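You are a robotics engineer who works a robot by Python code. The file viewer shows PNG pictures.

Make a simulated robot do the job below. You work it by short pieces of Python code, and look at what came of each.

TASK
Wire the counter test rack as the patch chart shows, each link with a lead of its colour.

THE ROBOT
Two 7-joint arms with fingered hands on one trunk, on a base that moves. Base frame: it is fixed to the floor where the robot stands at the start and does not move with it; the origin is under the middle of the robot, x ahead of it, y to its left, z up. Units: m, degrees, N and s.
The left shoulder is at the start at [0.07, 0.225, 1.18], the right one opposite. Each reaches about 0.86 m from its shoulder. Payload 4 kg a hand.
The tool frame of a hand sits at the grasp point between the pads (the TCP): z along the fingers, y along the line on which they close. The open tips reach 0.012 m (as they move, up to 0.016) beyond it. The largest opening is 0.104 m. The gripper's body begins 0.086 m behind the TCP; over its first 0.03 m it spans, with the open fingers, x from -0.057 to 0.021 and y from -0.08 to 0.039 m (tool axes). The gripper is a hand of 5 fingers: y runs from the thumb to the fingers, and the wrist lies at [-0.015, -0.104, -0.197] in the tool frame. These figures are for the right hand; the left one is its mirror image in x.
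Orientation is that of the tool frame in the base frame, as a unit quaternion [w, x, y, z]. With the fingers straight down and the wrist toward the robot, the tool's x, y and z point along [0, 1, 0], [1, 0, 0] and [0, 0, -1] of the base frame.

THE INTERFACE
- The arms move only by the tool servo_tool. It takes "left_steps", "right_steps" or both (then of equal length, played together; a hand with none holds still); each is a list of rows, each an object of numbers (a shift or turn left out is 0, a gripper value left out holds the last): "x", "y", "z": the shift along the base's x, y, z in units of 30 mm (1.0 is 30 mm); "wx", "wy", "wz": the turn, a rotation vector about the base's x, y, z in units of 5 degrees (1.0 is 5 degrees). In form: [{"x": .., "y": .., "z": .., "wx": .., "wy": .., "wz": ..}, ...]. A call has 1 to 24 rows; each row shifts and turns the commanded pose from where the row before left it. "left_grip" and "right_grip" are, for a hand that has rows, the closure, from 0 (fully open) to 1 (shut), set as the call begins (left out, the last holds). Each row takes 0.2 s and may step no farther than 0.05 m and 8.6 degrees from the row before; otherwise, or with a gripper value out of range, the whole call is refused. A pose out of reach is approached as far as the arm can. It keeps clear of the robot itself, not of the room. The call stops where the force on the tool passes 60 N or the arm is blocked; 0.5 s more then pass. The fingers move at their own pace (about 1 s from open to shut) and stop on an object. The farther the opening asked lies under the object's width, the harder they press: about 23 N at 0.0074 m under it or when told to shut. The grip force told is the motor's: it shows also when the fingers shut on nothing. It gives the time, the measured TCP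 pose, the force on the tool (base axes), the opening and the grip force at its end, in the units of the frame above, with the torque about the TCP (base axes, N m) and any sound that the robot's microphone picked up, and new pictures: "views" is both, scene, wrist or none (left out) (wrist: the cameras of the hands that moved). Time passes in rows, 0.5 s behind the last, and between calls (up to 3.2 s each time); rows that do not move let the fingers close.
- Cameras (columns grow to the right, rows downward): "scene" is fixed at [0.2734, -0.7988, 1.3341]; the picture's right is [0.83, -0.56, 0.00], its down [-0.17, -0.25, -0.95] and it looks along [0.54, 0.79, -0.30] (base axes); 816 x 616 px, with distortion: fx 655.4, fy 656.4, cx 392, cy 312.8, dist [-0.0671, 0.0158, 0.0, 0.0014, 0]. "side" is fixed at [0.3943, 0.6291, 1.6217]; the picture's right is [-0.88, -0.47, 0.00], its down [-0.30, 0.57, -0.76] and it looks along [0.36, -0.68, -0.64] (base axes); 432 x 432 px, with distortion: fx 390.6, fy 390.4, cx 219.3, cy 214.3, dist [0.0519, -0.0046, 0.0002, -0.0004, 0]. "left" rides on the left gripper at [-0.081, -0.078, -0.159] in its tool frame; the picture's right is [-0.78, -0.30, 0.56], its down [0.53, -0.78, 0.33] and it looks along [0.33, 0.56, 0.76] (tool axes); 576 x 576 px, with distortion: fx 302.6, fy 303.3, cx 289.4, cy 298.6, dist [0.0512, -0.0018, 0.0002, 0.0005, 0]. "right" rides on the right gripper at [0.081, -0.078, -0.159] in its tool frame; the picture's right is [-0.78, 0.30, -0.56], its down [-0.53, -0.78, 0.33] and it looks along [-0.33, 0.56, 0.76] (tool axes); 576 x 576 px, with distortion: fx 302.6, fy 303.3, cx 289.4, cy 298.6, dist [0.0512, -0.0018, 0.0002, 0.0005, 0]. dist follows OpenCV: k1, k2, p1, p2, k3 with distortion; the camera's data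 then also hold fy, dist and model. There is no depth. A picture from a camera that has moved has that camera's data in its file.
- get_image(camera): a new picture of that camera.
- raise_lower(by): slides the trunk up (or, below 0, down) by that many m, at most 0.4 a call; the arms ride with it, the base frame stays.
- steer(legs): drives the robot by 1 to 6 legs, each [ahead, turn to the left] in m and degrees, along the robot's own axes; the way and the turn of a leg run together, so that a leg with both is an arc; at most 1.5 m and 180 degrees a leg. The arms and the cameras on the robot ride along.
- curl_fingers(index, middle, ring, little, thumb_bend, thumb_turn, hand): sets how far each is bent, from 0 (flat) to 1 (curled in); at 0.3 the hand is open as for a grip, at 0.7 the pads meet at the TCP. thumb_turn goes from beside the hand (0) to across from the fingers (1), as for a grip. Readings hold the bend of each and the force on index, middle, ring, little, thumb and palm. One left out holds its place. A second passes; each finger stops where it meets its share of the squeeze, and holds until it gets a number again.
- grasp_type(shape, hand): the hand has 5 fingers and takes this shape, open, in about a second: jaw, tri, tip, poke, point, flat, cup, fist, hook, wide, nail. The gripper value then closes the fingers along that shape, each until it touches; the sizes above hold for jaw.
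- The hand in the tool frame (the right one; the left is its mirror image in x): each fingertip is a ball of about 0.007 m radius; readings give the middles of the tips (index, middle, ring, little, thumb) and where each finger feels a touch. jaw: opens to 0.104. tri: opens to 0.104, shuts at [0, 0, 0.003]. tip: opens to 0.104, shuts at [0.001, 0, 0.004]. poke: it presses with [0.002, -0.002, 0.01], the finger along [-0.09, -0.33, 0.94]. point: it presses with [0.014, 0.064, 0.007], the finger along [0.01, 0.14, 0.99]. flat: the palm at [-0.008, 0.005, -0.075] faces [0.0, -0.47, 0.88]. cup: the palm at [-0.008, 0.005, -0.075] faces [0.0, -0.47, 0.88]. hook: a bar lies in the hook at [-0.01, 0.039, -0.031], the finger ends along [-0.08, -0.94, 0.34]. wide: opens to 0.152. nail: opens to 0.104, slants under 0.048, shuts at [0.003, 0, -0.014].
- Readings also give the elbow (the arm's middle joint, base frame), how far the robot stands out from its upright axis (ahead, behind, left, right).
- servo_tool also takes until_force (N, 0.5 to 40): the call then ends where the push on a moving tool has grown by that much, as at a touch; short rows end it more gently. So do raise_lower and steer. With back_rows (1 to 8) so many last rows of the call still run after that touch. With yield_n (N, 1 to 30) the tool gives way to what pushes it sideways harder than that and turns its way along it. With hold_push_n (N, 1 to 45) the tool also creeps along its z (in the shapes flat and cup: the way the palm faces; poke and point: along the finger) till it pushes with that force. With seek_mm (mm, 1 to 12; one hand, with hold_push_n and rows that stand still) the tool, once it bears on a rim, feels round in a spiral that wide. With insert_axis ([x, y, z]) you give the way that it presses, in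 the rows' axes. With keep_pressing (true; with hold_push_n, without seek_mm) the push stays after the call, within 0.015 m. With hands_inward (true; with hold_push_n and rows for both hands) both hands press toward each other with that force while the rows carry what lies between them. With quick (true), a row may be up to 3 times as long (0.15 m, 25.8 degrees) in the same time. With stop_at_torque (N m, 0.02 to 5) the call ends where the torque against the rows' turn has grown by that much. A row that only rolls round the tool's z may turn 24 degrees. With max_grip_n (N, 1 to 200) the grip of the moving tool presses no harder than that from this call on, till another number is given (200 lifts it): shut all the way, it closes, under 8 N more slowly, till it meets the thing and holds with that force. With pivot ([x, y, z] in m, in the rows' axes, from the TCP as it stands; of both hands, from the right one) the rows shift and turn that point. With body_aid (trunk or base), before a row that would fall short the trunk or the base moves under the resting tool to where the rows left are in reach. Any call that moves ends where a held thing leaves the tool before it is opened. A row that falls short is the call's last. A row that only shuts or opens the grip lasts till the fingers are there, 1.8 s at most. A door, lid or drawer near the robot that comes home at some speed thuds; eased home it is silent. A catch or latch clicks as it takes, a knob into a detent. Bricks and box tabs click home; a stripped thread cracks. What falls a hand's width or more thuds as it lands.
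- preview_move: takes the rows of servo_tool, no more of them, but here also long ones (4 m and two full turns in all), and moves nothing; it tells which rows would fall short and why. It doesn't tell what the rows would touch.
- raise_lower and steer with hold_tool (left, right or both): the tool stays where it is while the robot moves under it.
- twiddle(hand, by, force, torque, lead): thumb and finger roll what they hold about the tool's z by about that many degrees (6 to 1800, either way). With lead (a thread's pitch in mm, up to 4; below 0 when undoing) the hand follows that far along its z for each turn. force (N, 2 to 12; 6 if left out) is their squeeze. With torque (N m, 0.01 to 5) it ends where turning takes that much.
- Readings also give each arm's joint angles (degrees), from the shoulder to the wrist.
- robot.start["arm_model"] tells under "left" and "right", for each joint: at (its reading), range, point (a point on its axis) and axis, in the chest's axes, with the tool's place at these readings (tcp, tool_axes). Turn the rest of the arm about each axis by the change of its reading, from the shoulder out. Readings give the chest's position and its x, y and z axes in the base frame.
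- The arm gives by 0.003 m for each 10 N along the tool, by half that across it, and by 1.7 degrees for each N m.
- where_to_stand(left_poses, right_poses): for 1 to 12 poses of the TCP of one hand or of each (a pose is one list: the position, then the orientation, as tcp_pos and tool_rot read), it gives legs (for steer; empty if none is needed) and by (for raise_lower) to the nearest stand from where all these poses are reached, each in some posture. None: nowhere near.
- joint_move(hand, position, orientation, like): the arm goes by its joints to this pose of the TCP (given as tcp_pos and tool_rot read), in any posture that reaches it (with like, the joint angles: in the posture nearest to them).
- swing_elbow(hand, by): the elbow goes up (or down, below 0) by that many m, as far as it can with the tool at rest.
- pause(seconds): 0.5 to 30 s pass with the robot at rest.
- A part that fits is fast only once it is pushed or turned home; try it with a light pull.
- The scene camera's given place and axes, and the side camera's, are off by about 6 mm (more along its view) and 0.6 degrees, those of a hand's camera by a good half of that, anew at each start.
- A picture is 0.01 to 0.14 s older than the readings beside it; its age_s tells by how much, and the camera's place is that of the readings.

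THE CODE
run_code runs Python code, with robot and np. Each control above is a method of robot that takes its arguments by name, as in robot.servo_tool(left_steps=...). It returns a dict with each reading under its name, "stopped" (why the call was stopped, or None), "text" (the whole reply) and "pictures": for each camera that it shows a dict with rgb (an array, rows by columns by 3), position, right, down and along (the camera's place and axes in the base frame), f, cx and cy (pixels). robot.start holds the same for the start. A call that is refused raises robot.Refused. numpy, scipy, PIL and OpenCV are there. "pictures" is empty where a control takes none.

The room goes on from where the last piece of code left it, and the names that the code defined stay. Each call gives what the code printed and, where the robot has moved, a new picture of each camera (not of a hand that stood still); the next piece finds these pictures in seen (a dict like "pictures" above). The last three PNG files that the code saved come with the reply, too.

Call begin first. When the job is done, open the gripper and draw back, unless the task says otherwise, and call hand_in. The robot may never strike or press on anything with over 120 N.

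Request:
begin()

```text
The code runs in /workdir/runs/start0.
time_s: 0.0
left_tcp_pos: [0.5234, 0.1136, 1.2603]
left_tool_rot: [0.0, 0.707, 0.707, -0.001]
left_force: [-0.3, -0.3, -0.4]
left_torque: [0.01, -0.04, -0.02]
left_finger_gap: 0.1037
left_finger_force: 0.0
left_shape: jaw
left_bend: [0.3, 0.3, 0.3, 0.3, 0.3, 0.97]
left_finger forces: [0.0, 0.0, 0.0, 0.0, 0.1, 0.0]
left_fingertips: [[-0.0052, 0.0579, 0.0023], [0.0107, 0.0585, 0.0044], [0.0274, 0.0598, -0.0002], [0.0429, 0.0579, -0.0196], [0.0001, -0.0595, 0.0019]]
left_joint angles: [102.8, 27.0, -54.0, 96.6, 69.4, -115.2, 58.1]
left_elbow: [0.361, 0.362, 1.2563]
right_tcp_pos: [0.4657, -0.2155, 1.2406]
right_tool_rot: [0.0, 0.707, 0.707, 0.0]
right_force: [-0.1, -1.1, 0.0]
right_torque: [0.0, 0.0, 0.02]
right_finger_gap: 0.1039
right_finger_force: 0.1
right_shape: jaw
right_bend: [0.3, 0.3, 0.3, 0.3, 0.3, 0.97]
right_finger forces: [0.0, 0.0, 0.1, 0.1, 0.1, 0.1]
right_fingertips: [[0.0058, 0.0575, 0.0036], [-0.0113, 0.0595, 0.0049], [-0.028, 0.0585, -0.0007], [-0.0429, 0.0559, -0.0195], [-0.0008, -0.0589, 0.0022]]
right_joint angles: [99.8, 47.0, -49.1, 112.6, -100.3, 115.1, -123.3]
right_elbow: [0.2989, -0.4548, 1.2342]
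trunk travel left (down, up): [-0.675, 0.265]
robot x, y, heading: [-0.002, -0.003, 0.0]
stands out: [0.599, 0.27, 0.438, 0.535]
chest position: [-0.001, -0.0002, 1.1795]
chest axes: [[1.0, 0.0, -0.0002], [0.0, 1.0, 0.0], [0.0002, 0.0, 1.0]]
at 0 s; pictures: scene, right, left, side
```

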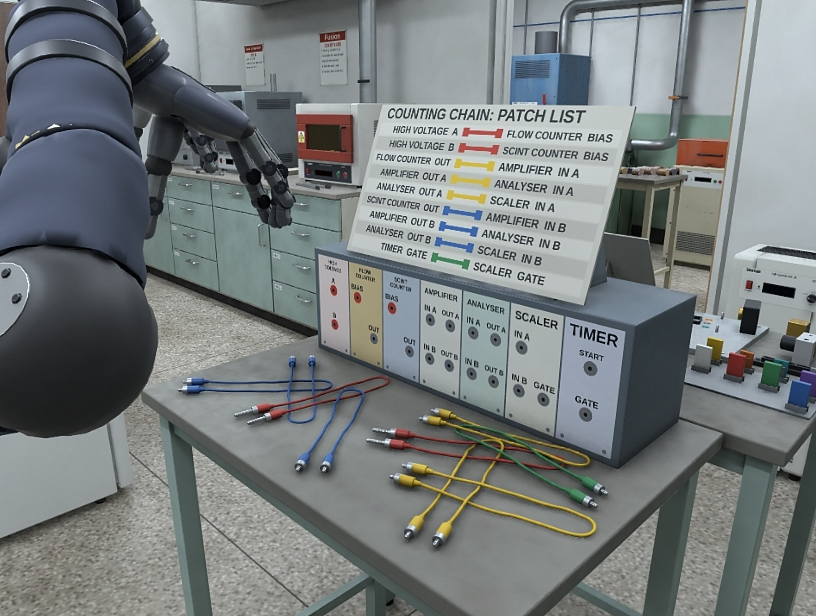

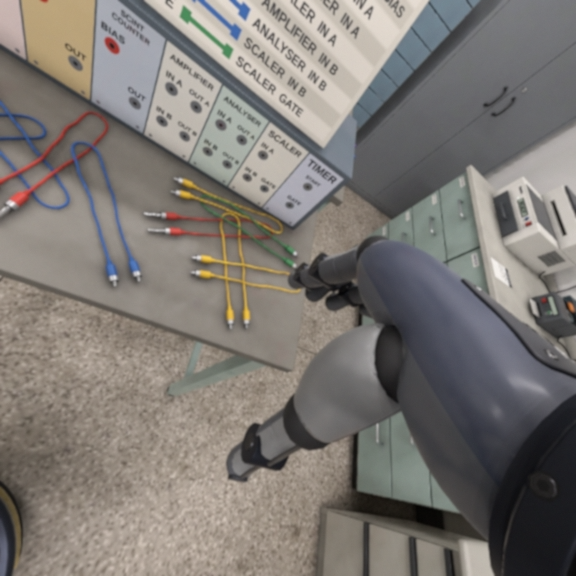

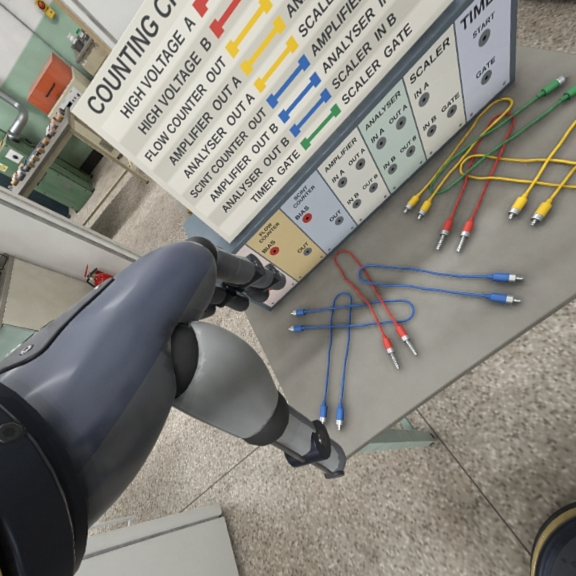

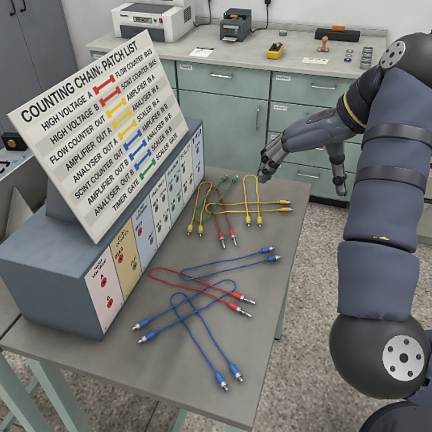

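```python
import cv2, json, time
from PIL import Image
print(robot.start.keys())
P=robot.start['pictures']
for k,v in P.items():
    print(k,{kk:(vv if kk!='rgb' else vv.shape) for kk,vv in v.items()})
print(json.dumps(robot.start['arm_model'],default=str))
def crop(img,x0,y0,x1,y1,s,name):
    im=cv2.resize(np.ascontiguousarray(img[y0:y1,x0:x1]),None,fx=s,fy=s,interpolation=cv2.INTER_CUBIC)
    Image.fromarray(im).save(name)
crop(P['scene']['rgb'],300,90,660,470,3,'a.png')
crop(P['scene']['rgb'],160,330,640,570,3,'b.png')
crop(P['left']['rgb'],230,0,576,450,3,'c.png')
```

```text
dict_keys(['stopped', 'text', 'time_s', 'left_tcp_pos', 'left_tool_rot', 'left_force', 'left_torque', 'left_finger_gap', 'left_finger_force', 'left_shape', 'left_bend', 'left_finger forces', 'left_fingertips', 'left_joint angles', 'left_elbow', 'right_tcp_pos', 'right_tool_rot', 'right_force', 'right_torque', 'right_finger_gap', 'right_finger_force', 'right_shape', 'right_bend', 'right_finger forces', 'right_fingertips', 'right_joint angles', 'right_elbow', 'trunk travel left (down, up)', 'robot x, y, heading', 'stands out', 'chest position', 'chest axes', 'pictures', 'arm_model'])
scene {'position': array([ 0.2734, -0.7988,  1.3341]), 'right': array([ 0.8263, -0.5633,  0.    ]), 'down': array([-0.1696, -0.2488, -0.9536]), 'along': array([ 0.5371,  0.7879, -0.3011]), 'f': 655.4, 'cx': 392.0, 'cy': 312.8, 'fy': 656.4, 'dist': array([-0.0671,  0.0158,  0.    ,  0.0014,  0.    ]), 'model': 'radial', 'age_s': 0.025, 'rgb': (616, 816, 3)}
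right {'position': array([ 0.3868, -0.1339,  1.4002]), 'right': array([ 0.2956, -0.7768,  0.5561]), 'down': array([-0.7774, -0.5339, -0.3325]), 'along': array([ 0.5552, -0.334 , -0.7617]), 'f': 302.6, 'cx': 289.4, 'cy': 298.6, 'fy': 303.3, 'dist': array([ 0.0512, -0.0018,  0.0002,  0.0005,  0.    ]), 'model': 'radial', 'age_s': 0.029, 'rgb': (576, 576, 3)}
left {'position': array([0.4448, 0.0333, 1.4187]), 'right': array([-0.2967, -0.7763, -0.5562]), 'down': array([-0.7769,  0.5349, -0.3322]), 'along': array([ 0.5553,  0.3335, -0.7618]), 'f': 302.6, 'cx': 289.4, 'cy': 298.6, 'fy': 303.3, 'dist': array([ 0.0512, -0.0018,  0.0002,  0.0005,  0.    ]), 'model': 'radial', 'age_s': 0.014, 'rgb': (576, 576, 3)}
side {'position': array([0.3943, 0.6291, 1.6217]), 'right': array([-0.8837, -0.468 ,  0.    ]), 'down': array([-0.3016,  0.5694, -0.7648]), 'along': array([ 0.3579, -0.6758, -0.6443]), 'f': 390.6, 'cx': 219.3, 'cy': 214.3, 'fy': 390.4, 'dist': array([ 0.0519, -0.0046,  0.0002, -0.0004,  0.    ]), 'model': 'radial', 'age_s': 0.022, 'rgb': (432, 432, 3)}
{"left": {"at": [102.8, 26.95, -54.01, 96.62, 69.41, -115.17, 58.14], "range": [[-66.0, 170.0], [-23.0, 147.0], [-147.0, 147.0], [2.0, 144.0], [-164.0, 164.0], [-115.0, 115.0], [-172.0, 172.0]], "point": [[0.0698, 0.1551, 0.0001], [0.0698, 0.2251, 0.0001], [0.1558, 0.2699, 0.0196], [0.3611, 0.3602, 0.0784], [0.3914, 0.2913, 0.146], [0.4179, 0.1293, 0.2783], [0.451, 0.1293, 0.2344]], "axis": [[0.0, -1.0, 0.0], [-0.2218, 0.0, 0.9751], [-0.8692, -0.4533, -0.1977], [0.4392, -0.5239, -0.7298], [-0.1256, 0.7686, -0.6273], [-0.6782, -0.528, -0.5111], [-0.6019, 0.0001, 0.7986]], "slides": [false, false, false, false, false, false, false], "tcp": [0.5223, 0.1143, 0.081], "tool_axes": [[0.0, 1.0, -0.0001], [1.0, 0.0, 0.0001], [0.0001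, -0.0001, -1.0]]}, "right": {"at": [99.77, 47.01, -49.13, 112.6, -100.28, 115.05, -123.31], "range": [[-66.0, 170.0], [-23.0, 147.0], [-147.0, 147.0], [2.0, 144.0], [-164.0, 164.0], [-115.0, 115.0], [-172.0, 172.0]], "point": [[0.0698, -0.1549, 0.0001], [0.0698, -0.2249, 0.0001], [0.1363, -0.2974, 0.0116], [0.3002, -0.456, 0.0531], [0.3301, -0.3904, 0.1242], [0.3601, -0.2308, 0.2585], [0.3932, -0.2308, 0.2146]], "axis": [[0.0, -1.0, 0.0], [0.1698, 0.0, -0.9855], [0.672, -0.7315, 0.1158], [-0.6001, -0.4462, 0.6639], [0.1423, 0.7572, 0.6375], [-0.6674, 0.5491, -0.5031], [0.602, 0.0, -0.7985]], "slides": [false, false, false, false, false, false, false], "tcp": [0.4645, -0.2159, 0.0613], "tool_axes": [[-0.0001, 1.0, -0.0001], [1.0, 0.0001, 0.0002], [0.0002, -0.0001, -1.0]]}}
at 0 s; pictures: a.png, b.png, c.png
```

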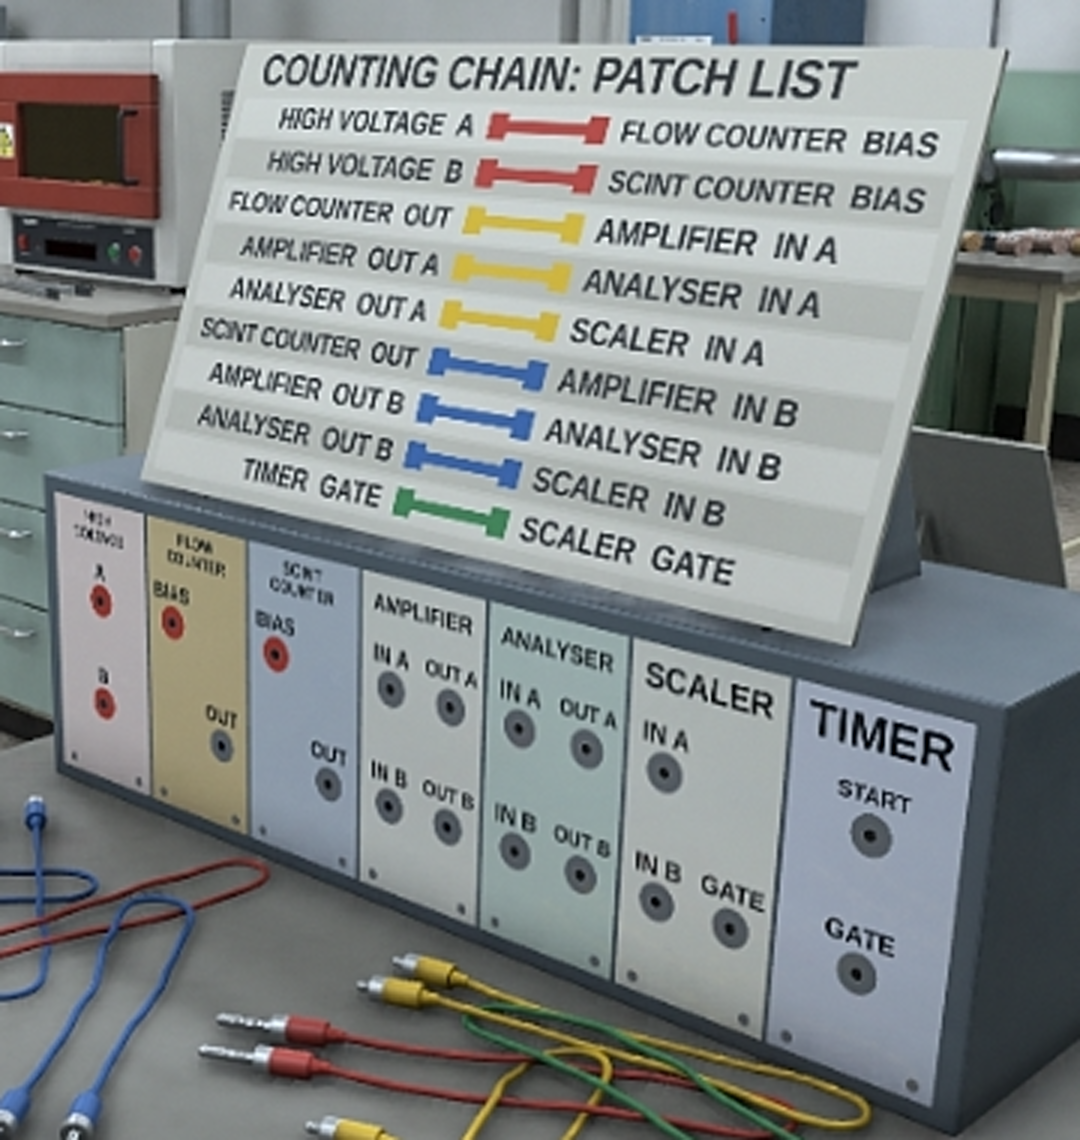

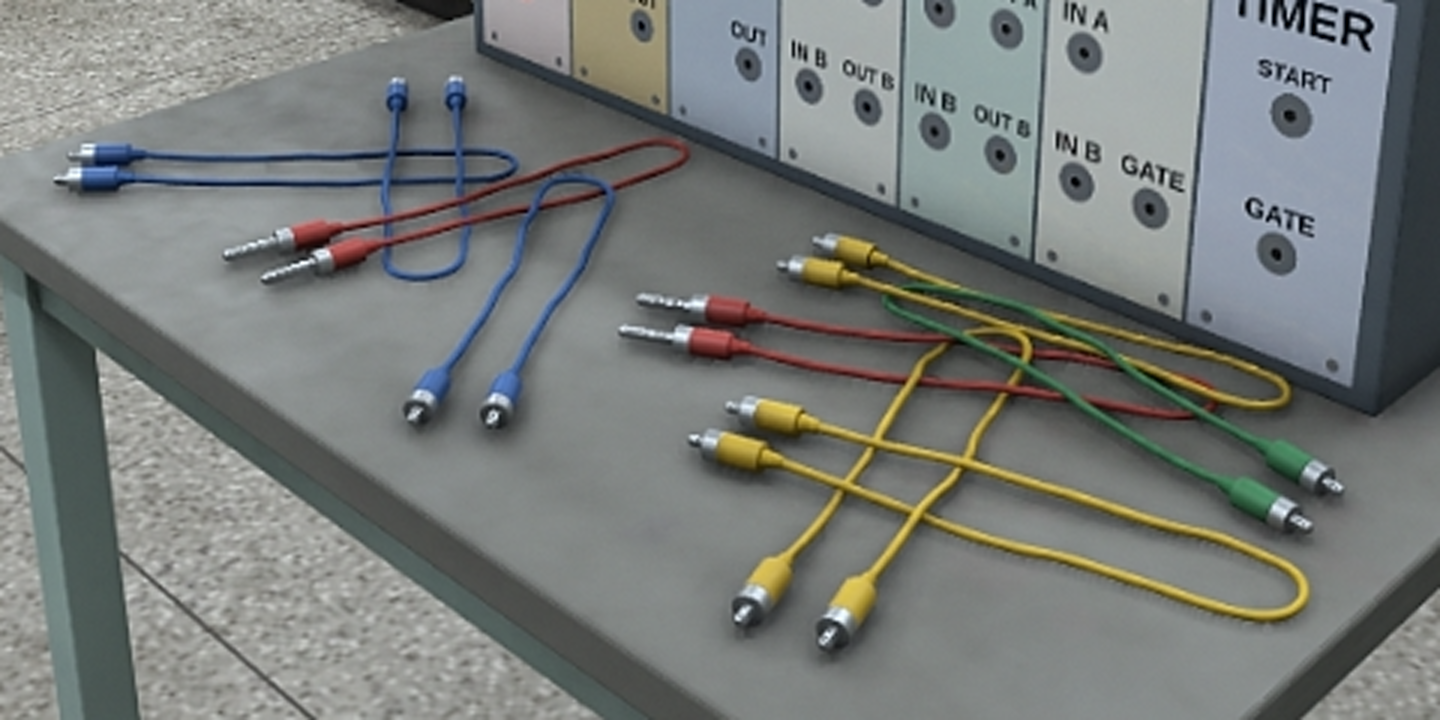

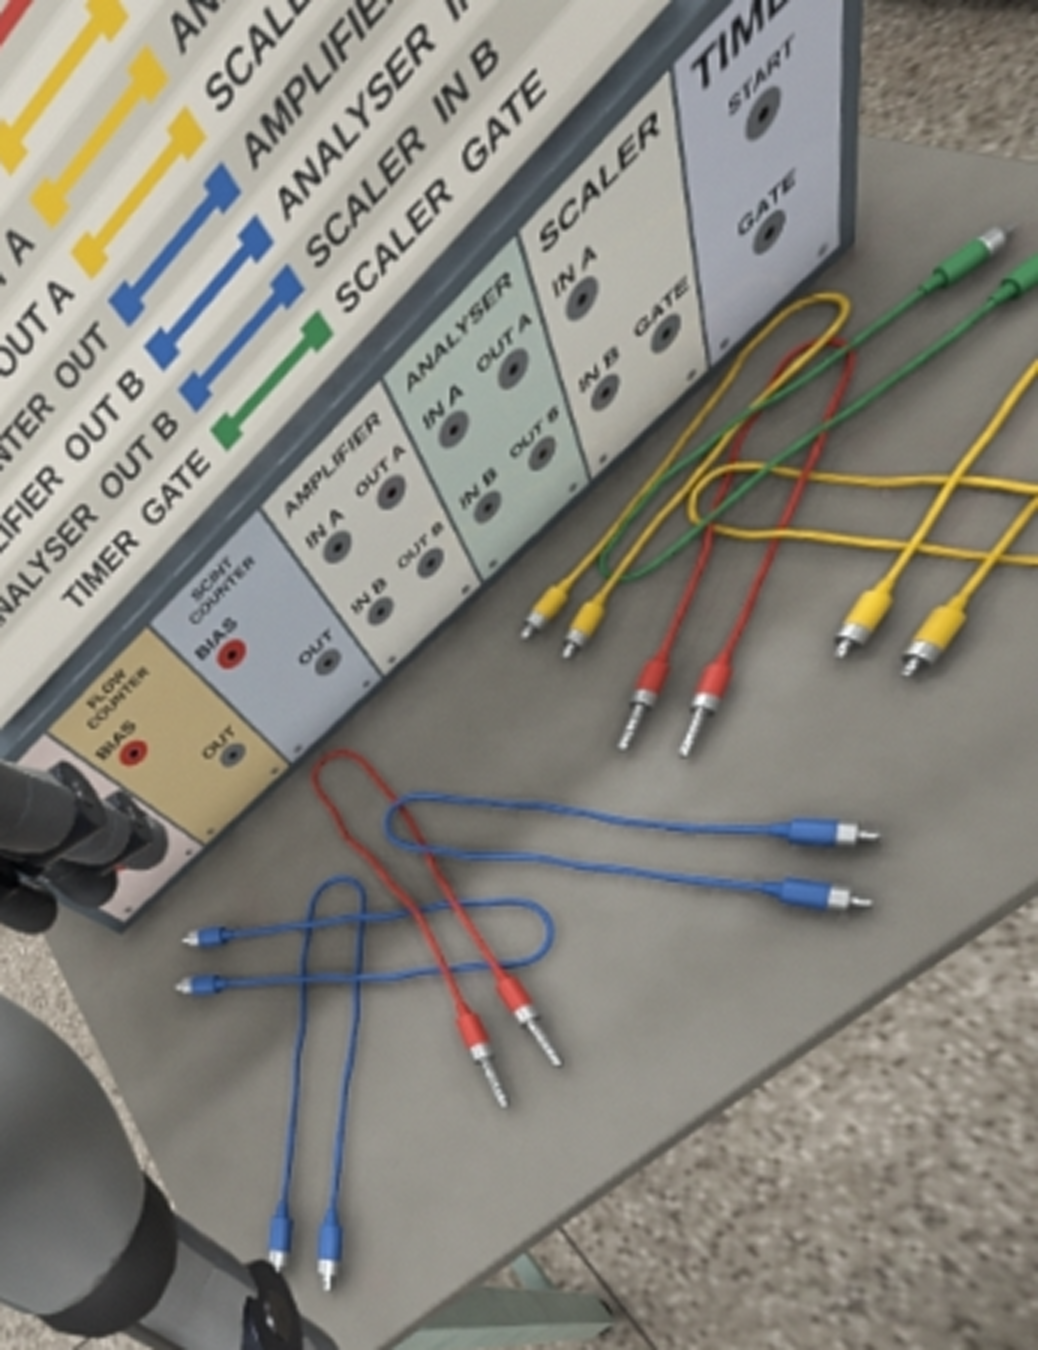

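```python
from scipy.spatial.transform import Rotation as Rot
from scipy.optimize import least_squares
np.set_printoptions(precision=4,suppress=True,linewidth=160)
def camR(c):
    R=np.array([c['right'],c['down'],c['along']],float)
    u,s,vt=np.linalg.svd(R); return u@vt
def Kof(c): return np.array([[c['f'],0,c['cx']],[0,c['fy'],c['cy']],[0,0,1.]])
def proj(c,X):
    X=np.atleast_2d(np.array(X,float)); Y=(X-c['position'])@camR(c).T
    x=Y[:,0]/Y[:,2]; y=Y[:,1]/Y[:,2]; k1,k2,p1,p2,k3=c['dist']; r2=x*x+y*y
    d=1+k1*r2+k2*r2**2+k3*r2**3
    xd=x*d+2*p1*x*y+p2*(r2+2*x*x); yd=y*d+p1*(r2+2*y*y)+2*p2*x*y
    return np.stack([c['f']*xd+c['cx'],c['fy']*yd+c['cy']],1)
def ray(c,uv):
    p=cv2.undistortPointsIter(np.array(uv,float).reshape(-1,1,2),Kof(c),np.array(c['dist'],float),None,None,(3,50,1e-9)).reshape(-1,2)
    d=np.c_[p,np.ones(len(p))]@camR(c); d/=np.linalg.norm(d,axis=1)[:,None]
    return d[0] if np.ndim(uv)==1 else d
def tri(obs):
    A=np.zeros((3,3));b=np.zeros(3)
    for c,uv in obs:
        d=ray(c,uv);M=np.eye(3)-np.outer(d,d);A+=M;b+=M@c['position']
    X=np.linalg.solve(A,b)
    return X,[np.round(proj(c,X)[0]-uv,1) for c,uv in obs]
def onz(c,uv,z):
    d=ray(c,uv); return c['position']+d*(z-c['position'][2])/d[2]
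sa=lambda u,v:np.array([300+(u+.5)/3-.5,90+(v+.5)/3-.5])
sb=lambda u,v:np.array([160+(u+.5)/3-.5,330+(v+.5)/3-.5])
lc=lambda u,v:np.array([230+(u+.5)/3-.5,(v+.5)/3-.5])
SS={'HVA':(101,601),'HVB':(105,703),'FB':(172,623),'FO':(222,746),'SB':(275,655),'SO':(328,784),'AIA':(390,689),'AOA':(450,707),'AIB':(388,806),'AOB':(447,827),'NIA':(519,728),'NOA':(586,748),'NIB':(514,851),'NOB':(580,875),'CIA':(664,772),'CIB':(655,902),'CG':(730,929),'TS':(870,835),'TG':(856,974)}
LL={'FB':(133,753),'FO':(232,755),'SB':(231,654),'SO':(327,662),'AIA':(337,547),'AOA':(392,492),'AIB':(379,611),'AOB':(430,563),'NIA':(453,429),'NOA':(513,369),'NIB':(487,507),'NOB':(542,453),'CIA':(582,299),'CIB':(604,392),'CG':(665,333),'TS':(763,114),'TG':(768,233)}
for k in LL:
    print(k,*tri([(P['scene'],sa(*SS[k])),(P['left'],lc(*LL[k]))]))
for n,a,b in [('red1a',(224,256),(505,1104)),('red1b',(264,279),(559,1063)),('red2a',(638,299),(623,747)),('red2b',(620,331),(686,754)),('y',(727,405),(841,655)),('y',(691,440),(909,675)),('b',(416,424),(872,903)),('b',(492,425),(878,835))]:
    print(n,*tri([(P['scene'],sb(*a)),(P['left'],lc(*b))]))
```

```text
FB [0.8833 0.2149 0.9902] [array([-0.7,  0.7]), array([-0.4, -0.8])]
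FO [0.891  0.1711 0.9197] [array([-1. ,  0.9]), array([-0.4, -1. ])]
SB [0.8991 0.1226 0.9904] [array([-0.5,  0.5]), array([-0.2, -0.6])]
SO [0.9063 0.0787 0.9207] [array([-0.7,  0.7]), array([-0.3, -0.8])]
AIA [0.9145 0.0307 0.9912] [array([-0.5,  0.5]), array([-0.2, -0.6])]
AOA [ 0.9217 -0.0136  0.9915] [array([-0.5,  0.6]), array([-0.2, -0.6])]
AIB [0.9147 0.0312 0.9207] [array([-0.6,  0.6]), array([-0.2, -0.6])]
AOB [ 0.922  -0.0129  0.9207] [array([-0.7,  0.7]), array([-0.3, -0.8])]
NIA [ 0.9303 -0.0609  0.9916] [array([-0.4,  0.4]), array([-0.2, -0.5])]
NOA [ 0.9375 -0.1046  0.9918] [array([-0.4,  0.6]), array([-0.2, -0.6])]
NIB [ 0.9301 -0.0606  0.9211] [array([-0.6,  0.6]), array([-0.2, -0.7])]
NOB [ 0.9379 -0.1045  0.9211] [array([-0.5,  0.5]), array([-0.2, -0.6])]
CIA [ 0.9458 -0.1523  0.9917] [array([-0.4,  0.5]), array([-0.2, -0.6])]
CIB [ 0.9462 -0.1516  0.9213] [array([-0.4,  0.4]), array([-0.1, -0.4])]
CG [ 0.9541 -0.1955  0.9209] [array([-0.4,  0.5]), array([-0.1, -0.5])]
TS [ 0.9654 -0.2649  0.9917] [array([-0.3,  0.4]), array([-0.1, -0.5])]
TG [ 0.9659 -0.2644  0.9211] [array([-0.4,  0.5]), array([-0.1, -0.5])]
red1a [0.5956 0.1287 0.8619] [array([-1.8,  0.6]), array([-0.6, -1.7])]
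red1b [0.6025 0.0903 0.8624] [array([-1.9,  0.7]), array([-0.6, -1.8])]
red2a [ 0.7528 -0.0398  0.8637] [array([-0.9,  0.6]), array([-0.3, -0.8])]
red2b [ 0.727  -0.063   0.8636] [array([-1.1,  0.8]), array([-0.4, -1.1])]
y [ 0.7297 -0.151   0.8644] [array([-1.1,  0.8]), array([-0.4, -1. ])]
y [ 0.7001 -0.1648  0.8631] [array([-1.4,  0.9]), array([-0.5, -1.3])]
b [ 0.6047 -0.0809  0.8611] [array([-2.3,  1.1]), array([-1. , -2.1])]
b [ 0.6326 -0.1034  0.8627] [array([-1.7,  0.9]), array([-0.7, -1.6])]
at 0 s; pictures: none, as the robot has not moved
```

```python
def ortho(c,o,ex,ey,w,h,s):
    # o: top-left point; ex right, ey down; s px per m
    u,v=np.meshgrid(np.arange(int(w*s)),np.arange(int(h*s)))
    X=np.array(o)+u[...,None]/s*np.array(ex)+v[...,None]/s*np.array(ey)
    uv=proj(c,X.reshape(-1,3)).reshape(u.shape+(2,)).astype(np.float32)
    Y=(X-c['position'])@camR(c).T
    bad=(Y[...,2]<0.01)|(np.hypot(Y[...,0],Y[...,1])>1.8*Y[...,2])
    uv[bad]=-10
    return cv2.remap(np.ascontiguousarray(c['rgb']),uv[...,0],uv[...,1],cv2.INTER_CUBIC)
def top(c,x0=0.5,x1=1.02,y0=-0.48,y1=0.48,z=0.860,s=1500,g=0.05):
    im=ortho(c,[x1,y1,z],[0,-1,0],[-1,0,0],y1-y0,x1-x0,s)
    for x in np.arange(np.ceil(x0/g)*g,x1,g):
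        v=int(round((x1-x)*s)); cv2.putText(im,'%.2f'%x,(2,v+4),0,0.45,(255,255,0),1)
        for y in np.arange(np.ceil(y0/g)*g,y1,g):
            u=int(round((y1-y)*s)); cv2.drawMarker(im,(u,v),(255,255,255),0,5,1)
    for y in np.arange(np.ceil(y0/g)*g,y1,g):
        u=int(round((y1-y)*s)); cv2.putText(im,'%.2f'%y,(u-18,12),0,0.45,(255,255,0),1)
    return im
def save(im,n): Image.fromarray(np.ascontiguousarray(im)).save(n)
save(top(P['scene']),'a.png');save(top(P['left']),'b.png');save(top(P['right']),'c.png')
```

```text
at 0 s; pictures: a.png, b.png, c.png
```

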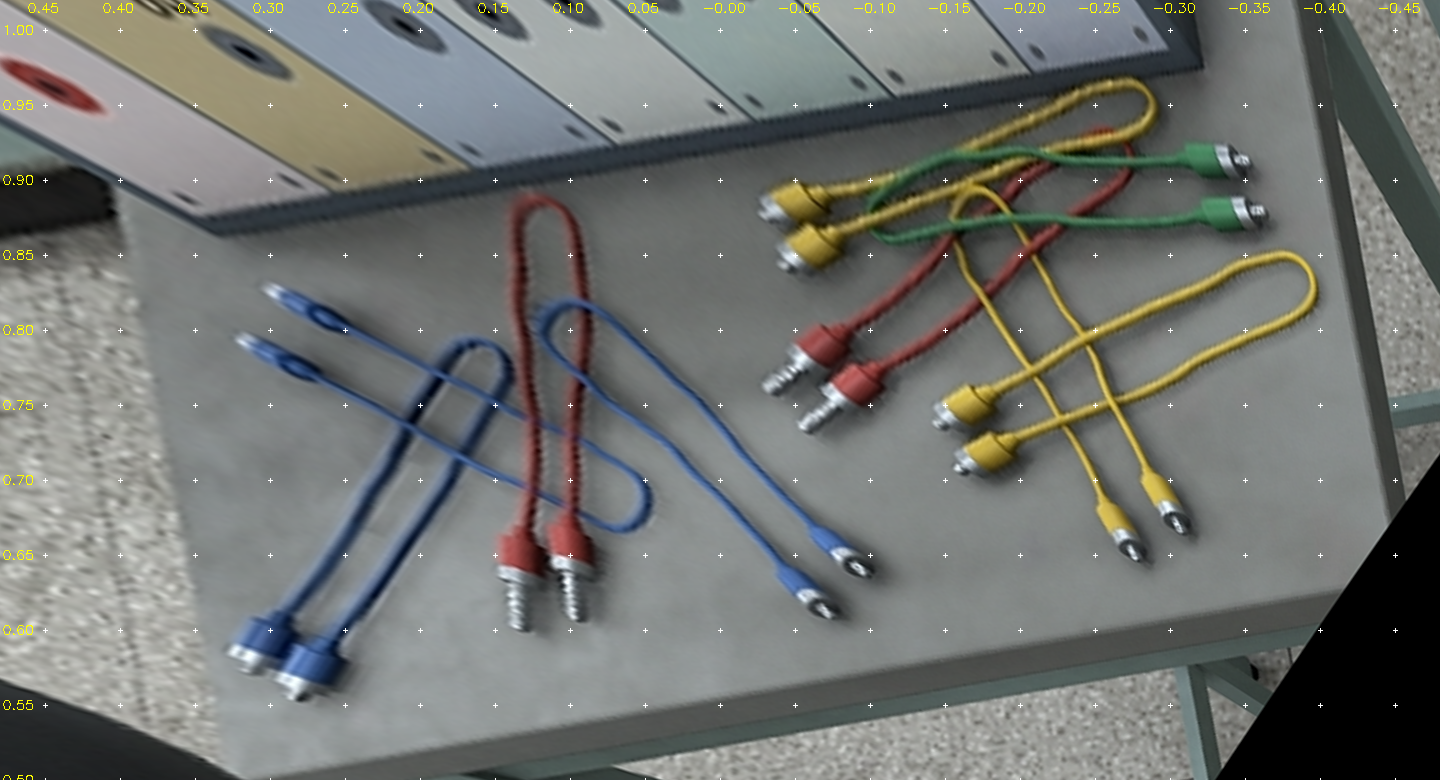

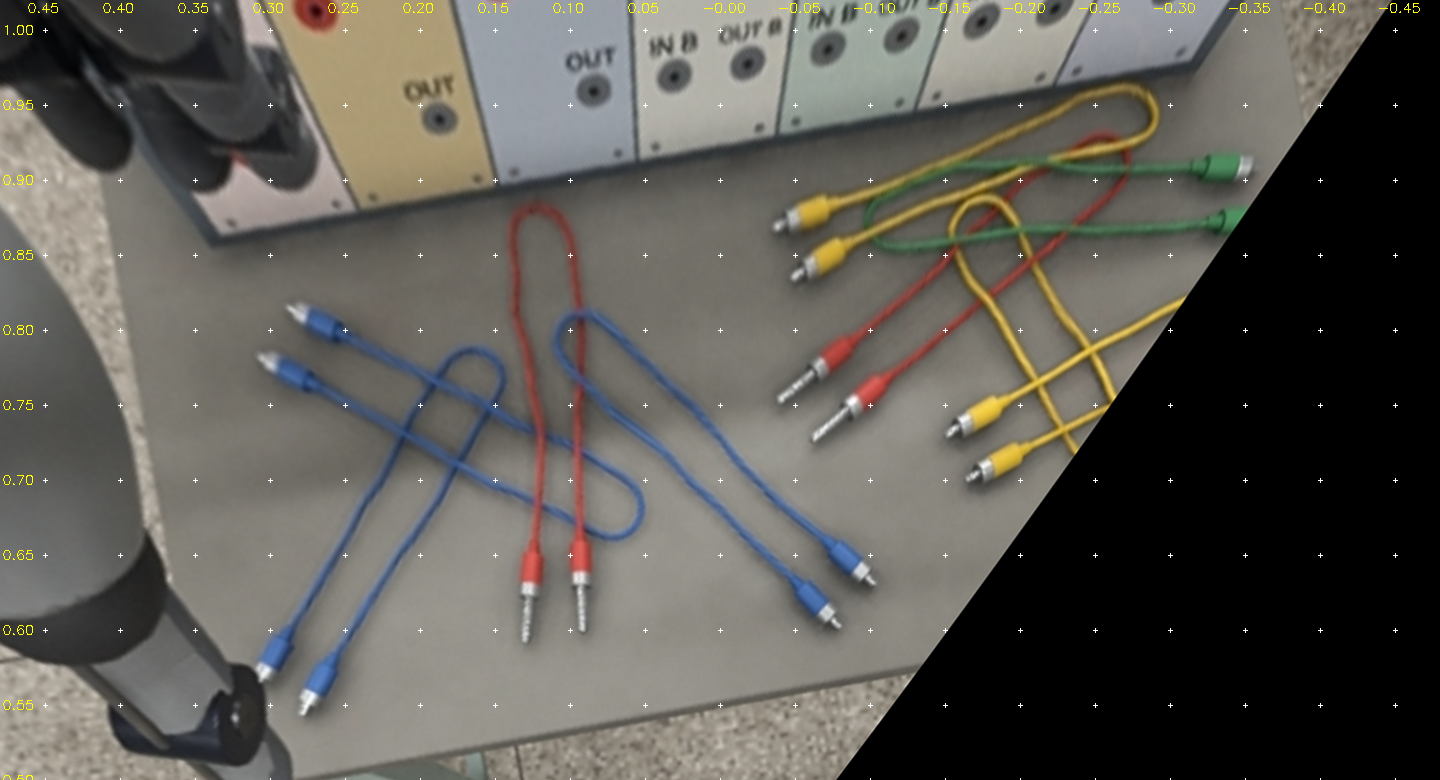

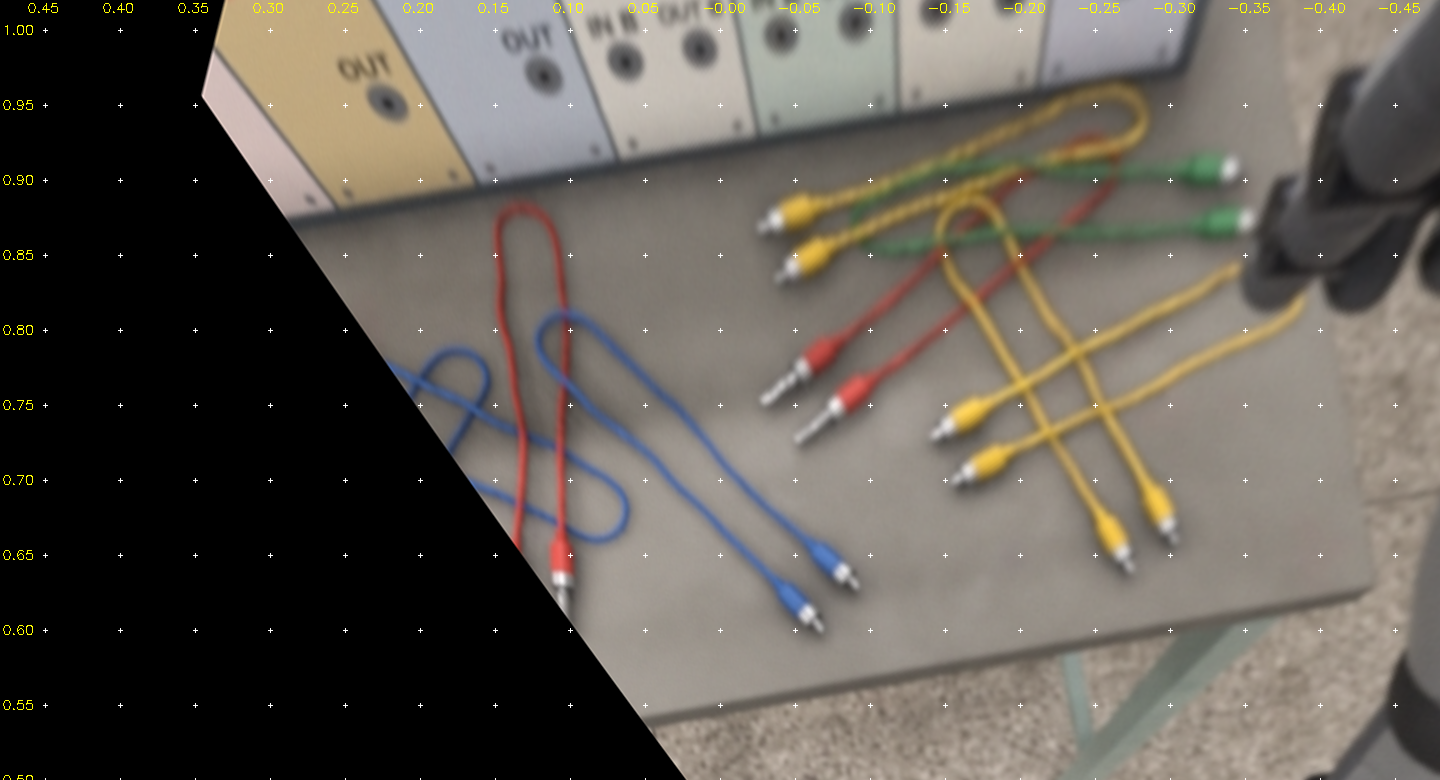

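```python
def show(r,h):
    print(h,'gap',r[h+'_finger_gap'],'F',r[h+'_finger_force'],'bend',r[h+'_bend'],'\n  tips',np.array(r[h+'_fingertips']).tolist())
ims=[]
for shp in ['tri','tip','nail']:
    r=robot.grasp_type(shape=shp,hand='right'); print(shp); show(r,'right')
    for g in [0.6,0.75,0.87]:
        r=robot.servo_tool(right_steps=[{}],right_grip=g); print(' g',g,end=' '); show(r,'right')
    a=robot.get_image(camera='scene')['pictures']['scene']['rgb'][40:270,110:340]
    b=robot.get_image(camera='right')['pictures']['right']['rgb'][200:430,220:450]
    c=robot.get_image(camera='side')['pictures']['side']['rgb'][90:205,250:365]
    ims.append(np.vstack([cv2.resize(np.ascontiguousarray(x),(460,460),interpolation=cv2.INTER_CUBIC) for x in (a,b,c)]))
save(np.hstack(ims),'a.png')
print(r['text'])
```

```text
tri
right gap 0.1018 F 0.0 bend [0.31, 0.3, 0.92, 0.92, 0.3, 0.97] 
  tips [[0.0087, 0.0577, 0.0033], [-0.0092, 0.0592, 0.0036], [-0.0253, -0.0066, -0.0496], [-0.0358, -0.0089, -0.0566], [-0.0008, -0.0589, 0.0022]]
 g 0.6 right gap 0.0416 F 0.1 bend [0.54, 0.54, 0.95, 0.96, 0.53, 1.0] 
  tips [[0.0086, 0.0282, 0.0045], [-0.0089, 0.0282, 0.0043], [-0.0254, -0.0063, -0.0564], [-0.036, -0.0085, -0.0617], [0.0004, -0.0289, 0.0033]]
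 g 0.75 right gap 0.0227 F 0.1 bend [0.6, 0.6, 0.95, 0.96, 0.62, 1.0] 
  tips [[0.0075, 0.0188, 0.0039], [-0.0087, 0.0197, 0.0046], [-0.0254, -0.0063, -0.0564], [-0.036, -0.0085, -0.0617], [0.0003, -0.0202, 0.0032]]
 g 0.87 right gap 0.0129 F 0.2 bend [0.65, 0.65, 0.95, 0.96, 0.65, 1.0] 
  tips [[0.0089, 0.0137, 0.0043], [-0.0093, 0.0145, 0.0038], [-0.0254, -0.0063, -0.0564], [-0.037, -0.008, -0.0622], [0.0, -0.0149, 0.0031]]
tip
right gap 0.0964 F 0.0 bend [0.31, 0.92, 0.95, 0.96, 0.34, 0.98] 
  tips [[0.0009, 0.0571, 0.0031], [-0.009, -0.0036, -0.0458], [-0.0254, -0.0063, -0.0564], [-0.037, -0.008, -0.0622], [0.0001, -0.0581, 0.002]]
 g 0.6 right gap 0.0413 F 0.1 bend [0.54, 0.93, 0.95, 0.96, 0.54, 1.0] 
  tips [[-0.0001, 0.0267, 0.004], [-0.0083, -0.0041, -0.0477], [-0.0254, -0.0063, -0.0564], [-0.0359, -0.0078, -0.0615], [0.0, -0.0284, 0.002]]
 g 0.75 right gap 0.0259 F 0.1 bend [0.6, 0.93, 0.95, 0.96, 0.61, 1.0] 
  tips [[0.0001, 0.0192, 0.0039], [-0.0083, -0.0041, -0.0477], [-0.0254, -0.0063, -0.0564], [-0.0371, -0.0081, -0.0626], [0.0, -0.0206, 0.0029]]
 g 0.87 right gap 0.0111 F 0.1 bend [0.65, 0.93, 0.95, 0.96, 0.66, 1.0] 
  tips [[0.0014, 0.0123, 0.0048], [-0.0083, -0.0041, -0.0477], [-0.0254, -0.0063, -0.0564], [-0.0371, -0.0081, -0.0626], [-0.0011, -0.014, 0.0033]]
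nail
right gap 0.1032 F 0.0 bend [0.31, 0.93, 0.95, 0.96, 0.33, 0.97] 
  tips [[0.0011, 0.0581, 0.0022], [-0.0083, -0.0041, -0.0477], [-0.0254, -0.0063, -0.0564], [-0.0375, -0.0077, -0.0609], [-0.0003, -0.0593, 0.0026]]
 g 0.6 right gap 0.0428 F 0.1 bend [0.64, 0.93, 0.95, 0.96, 0.41, 1.0] 
  tips [[0.0006, 0.0283, -0.0144], [-0.0083, -0.0041, -0.0477], [-0.0254, -0.0063, -0.0564], [-0.0358, -0.0076, -0.0616], [0.0011, -0.029, -0.0153]]
 g 0.75 right gap 0.0248 F 0.1 bend [0.72, 0.94, 0.95, 0.97, 0.5, 1.0] 
  tips [[0.002, 0.0182, -0.0141], [-0.0087, -0.004, -0.0487], [-0.0248, -0.007, -0.0557], [-0.0358, -0.0076, -0.0616], [0.0018, -0.0197, -0.0151]]
 g 0.87 right gap 0.0129 F 0.1 bend [0.73, 0.93, 0.95, 0.96, 0.5, 1.0] 
  tips [[0.0028, 0.0125, -0.0133], [-0.0087, -0.004, -0.0487], [-0.0257, -0.0072, -0.0551], [-0.0358, -0.0076, -0.0616], [0.0033, -0.0148, -0.0154]]
time_s: 15.8
left_tcp_pos: [0.5234, 0.1136, 1.2603]
left_tool_rot: [0.0, 0.707, 0.707, -0.001]
left_force: [-0.6, -0.2, 0.2]
left_mean force: [-0.02, -0.22, 0.01]
left_torque: [0.01, -0.02, -0.01]
left_finger_gap: 0.1037
left_finger_force: 0.0
left_shape: jaw
left_bend: [0.3, 0.3, 0.3, 0.3, 0.3, 0.97]
left_finger forces: [0.1, 0.0, 0.0, 0.1, 0.1, 0.1]
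left_fingertips: [[-0.0052, 0.0579, 0.0023], [0.0107, 0.0585, 0.0044], [0.0274, 0.0598, -0.0002], [0.0429, 0.0579, -0.0196], [0.0001, -0.0595, 0.0019]]
left_joint angles: [102.8, 27.0, -54.0, 96.6, 69.4, -115.2, 58.1]
left_elbow: [0.361, 0.362, 1.2563]
right_tcp_pos: [0.4657, -0.2155, 1.2406]
right_tool_rot: [0.0, 0.707, 0.707, 0.0]
right_force: [0.6, 0.3, 0.1]
right_mean force: [-0.17, 0.41, -0.29]
right_torque: [0.01, 0.02, 0.01]
right_finger_gap: 0.0129
right_finger_force: 0.1
right_shape: nail
right_bend: [0.73, 0.93, 0.95, 0.96, 0.5, 1.0]
right_finger forces: [0.0, 0.1, 0.0, 0.0, 0.1, 0.0]
right_fingertips: [[0.0028, 0.0125, -0.0133], [-0.0087, -0.004, -0.0487], [-0.0257, -0.0072, -0.0551], [-0.0358, -0.0076, -0.0616], [0.0033, -0.0148, -0.0154]]
right_joint angles: [99.8, 47.0, -49.1, 112.6, -100.3, 115.0, -123.3]
right_elbow: [0.2989, -0.4548, 1.2342]
right joints allow a turn about the tool's z of: [120.0, -50.0]
trunk travel left (down, up): [-0.675, 0.265]
robot x, y, heading: [-0.002, -0.003, 0.0]
stands out: [0.599, 0.27, 0.438, 0.535]
chest position: [-0.001, -0.0002, 1.1795]
chest axes: [[1.0, 0.0, -0.0002], [0.0, 1.0, 0.0001], [0.0002, -0.0001, 1.0]]
at 16 s; pictures: scene, right, side, a.png
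```

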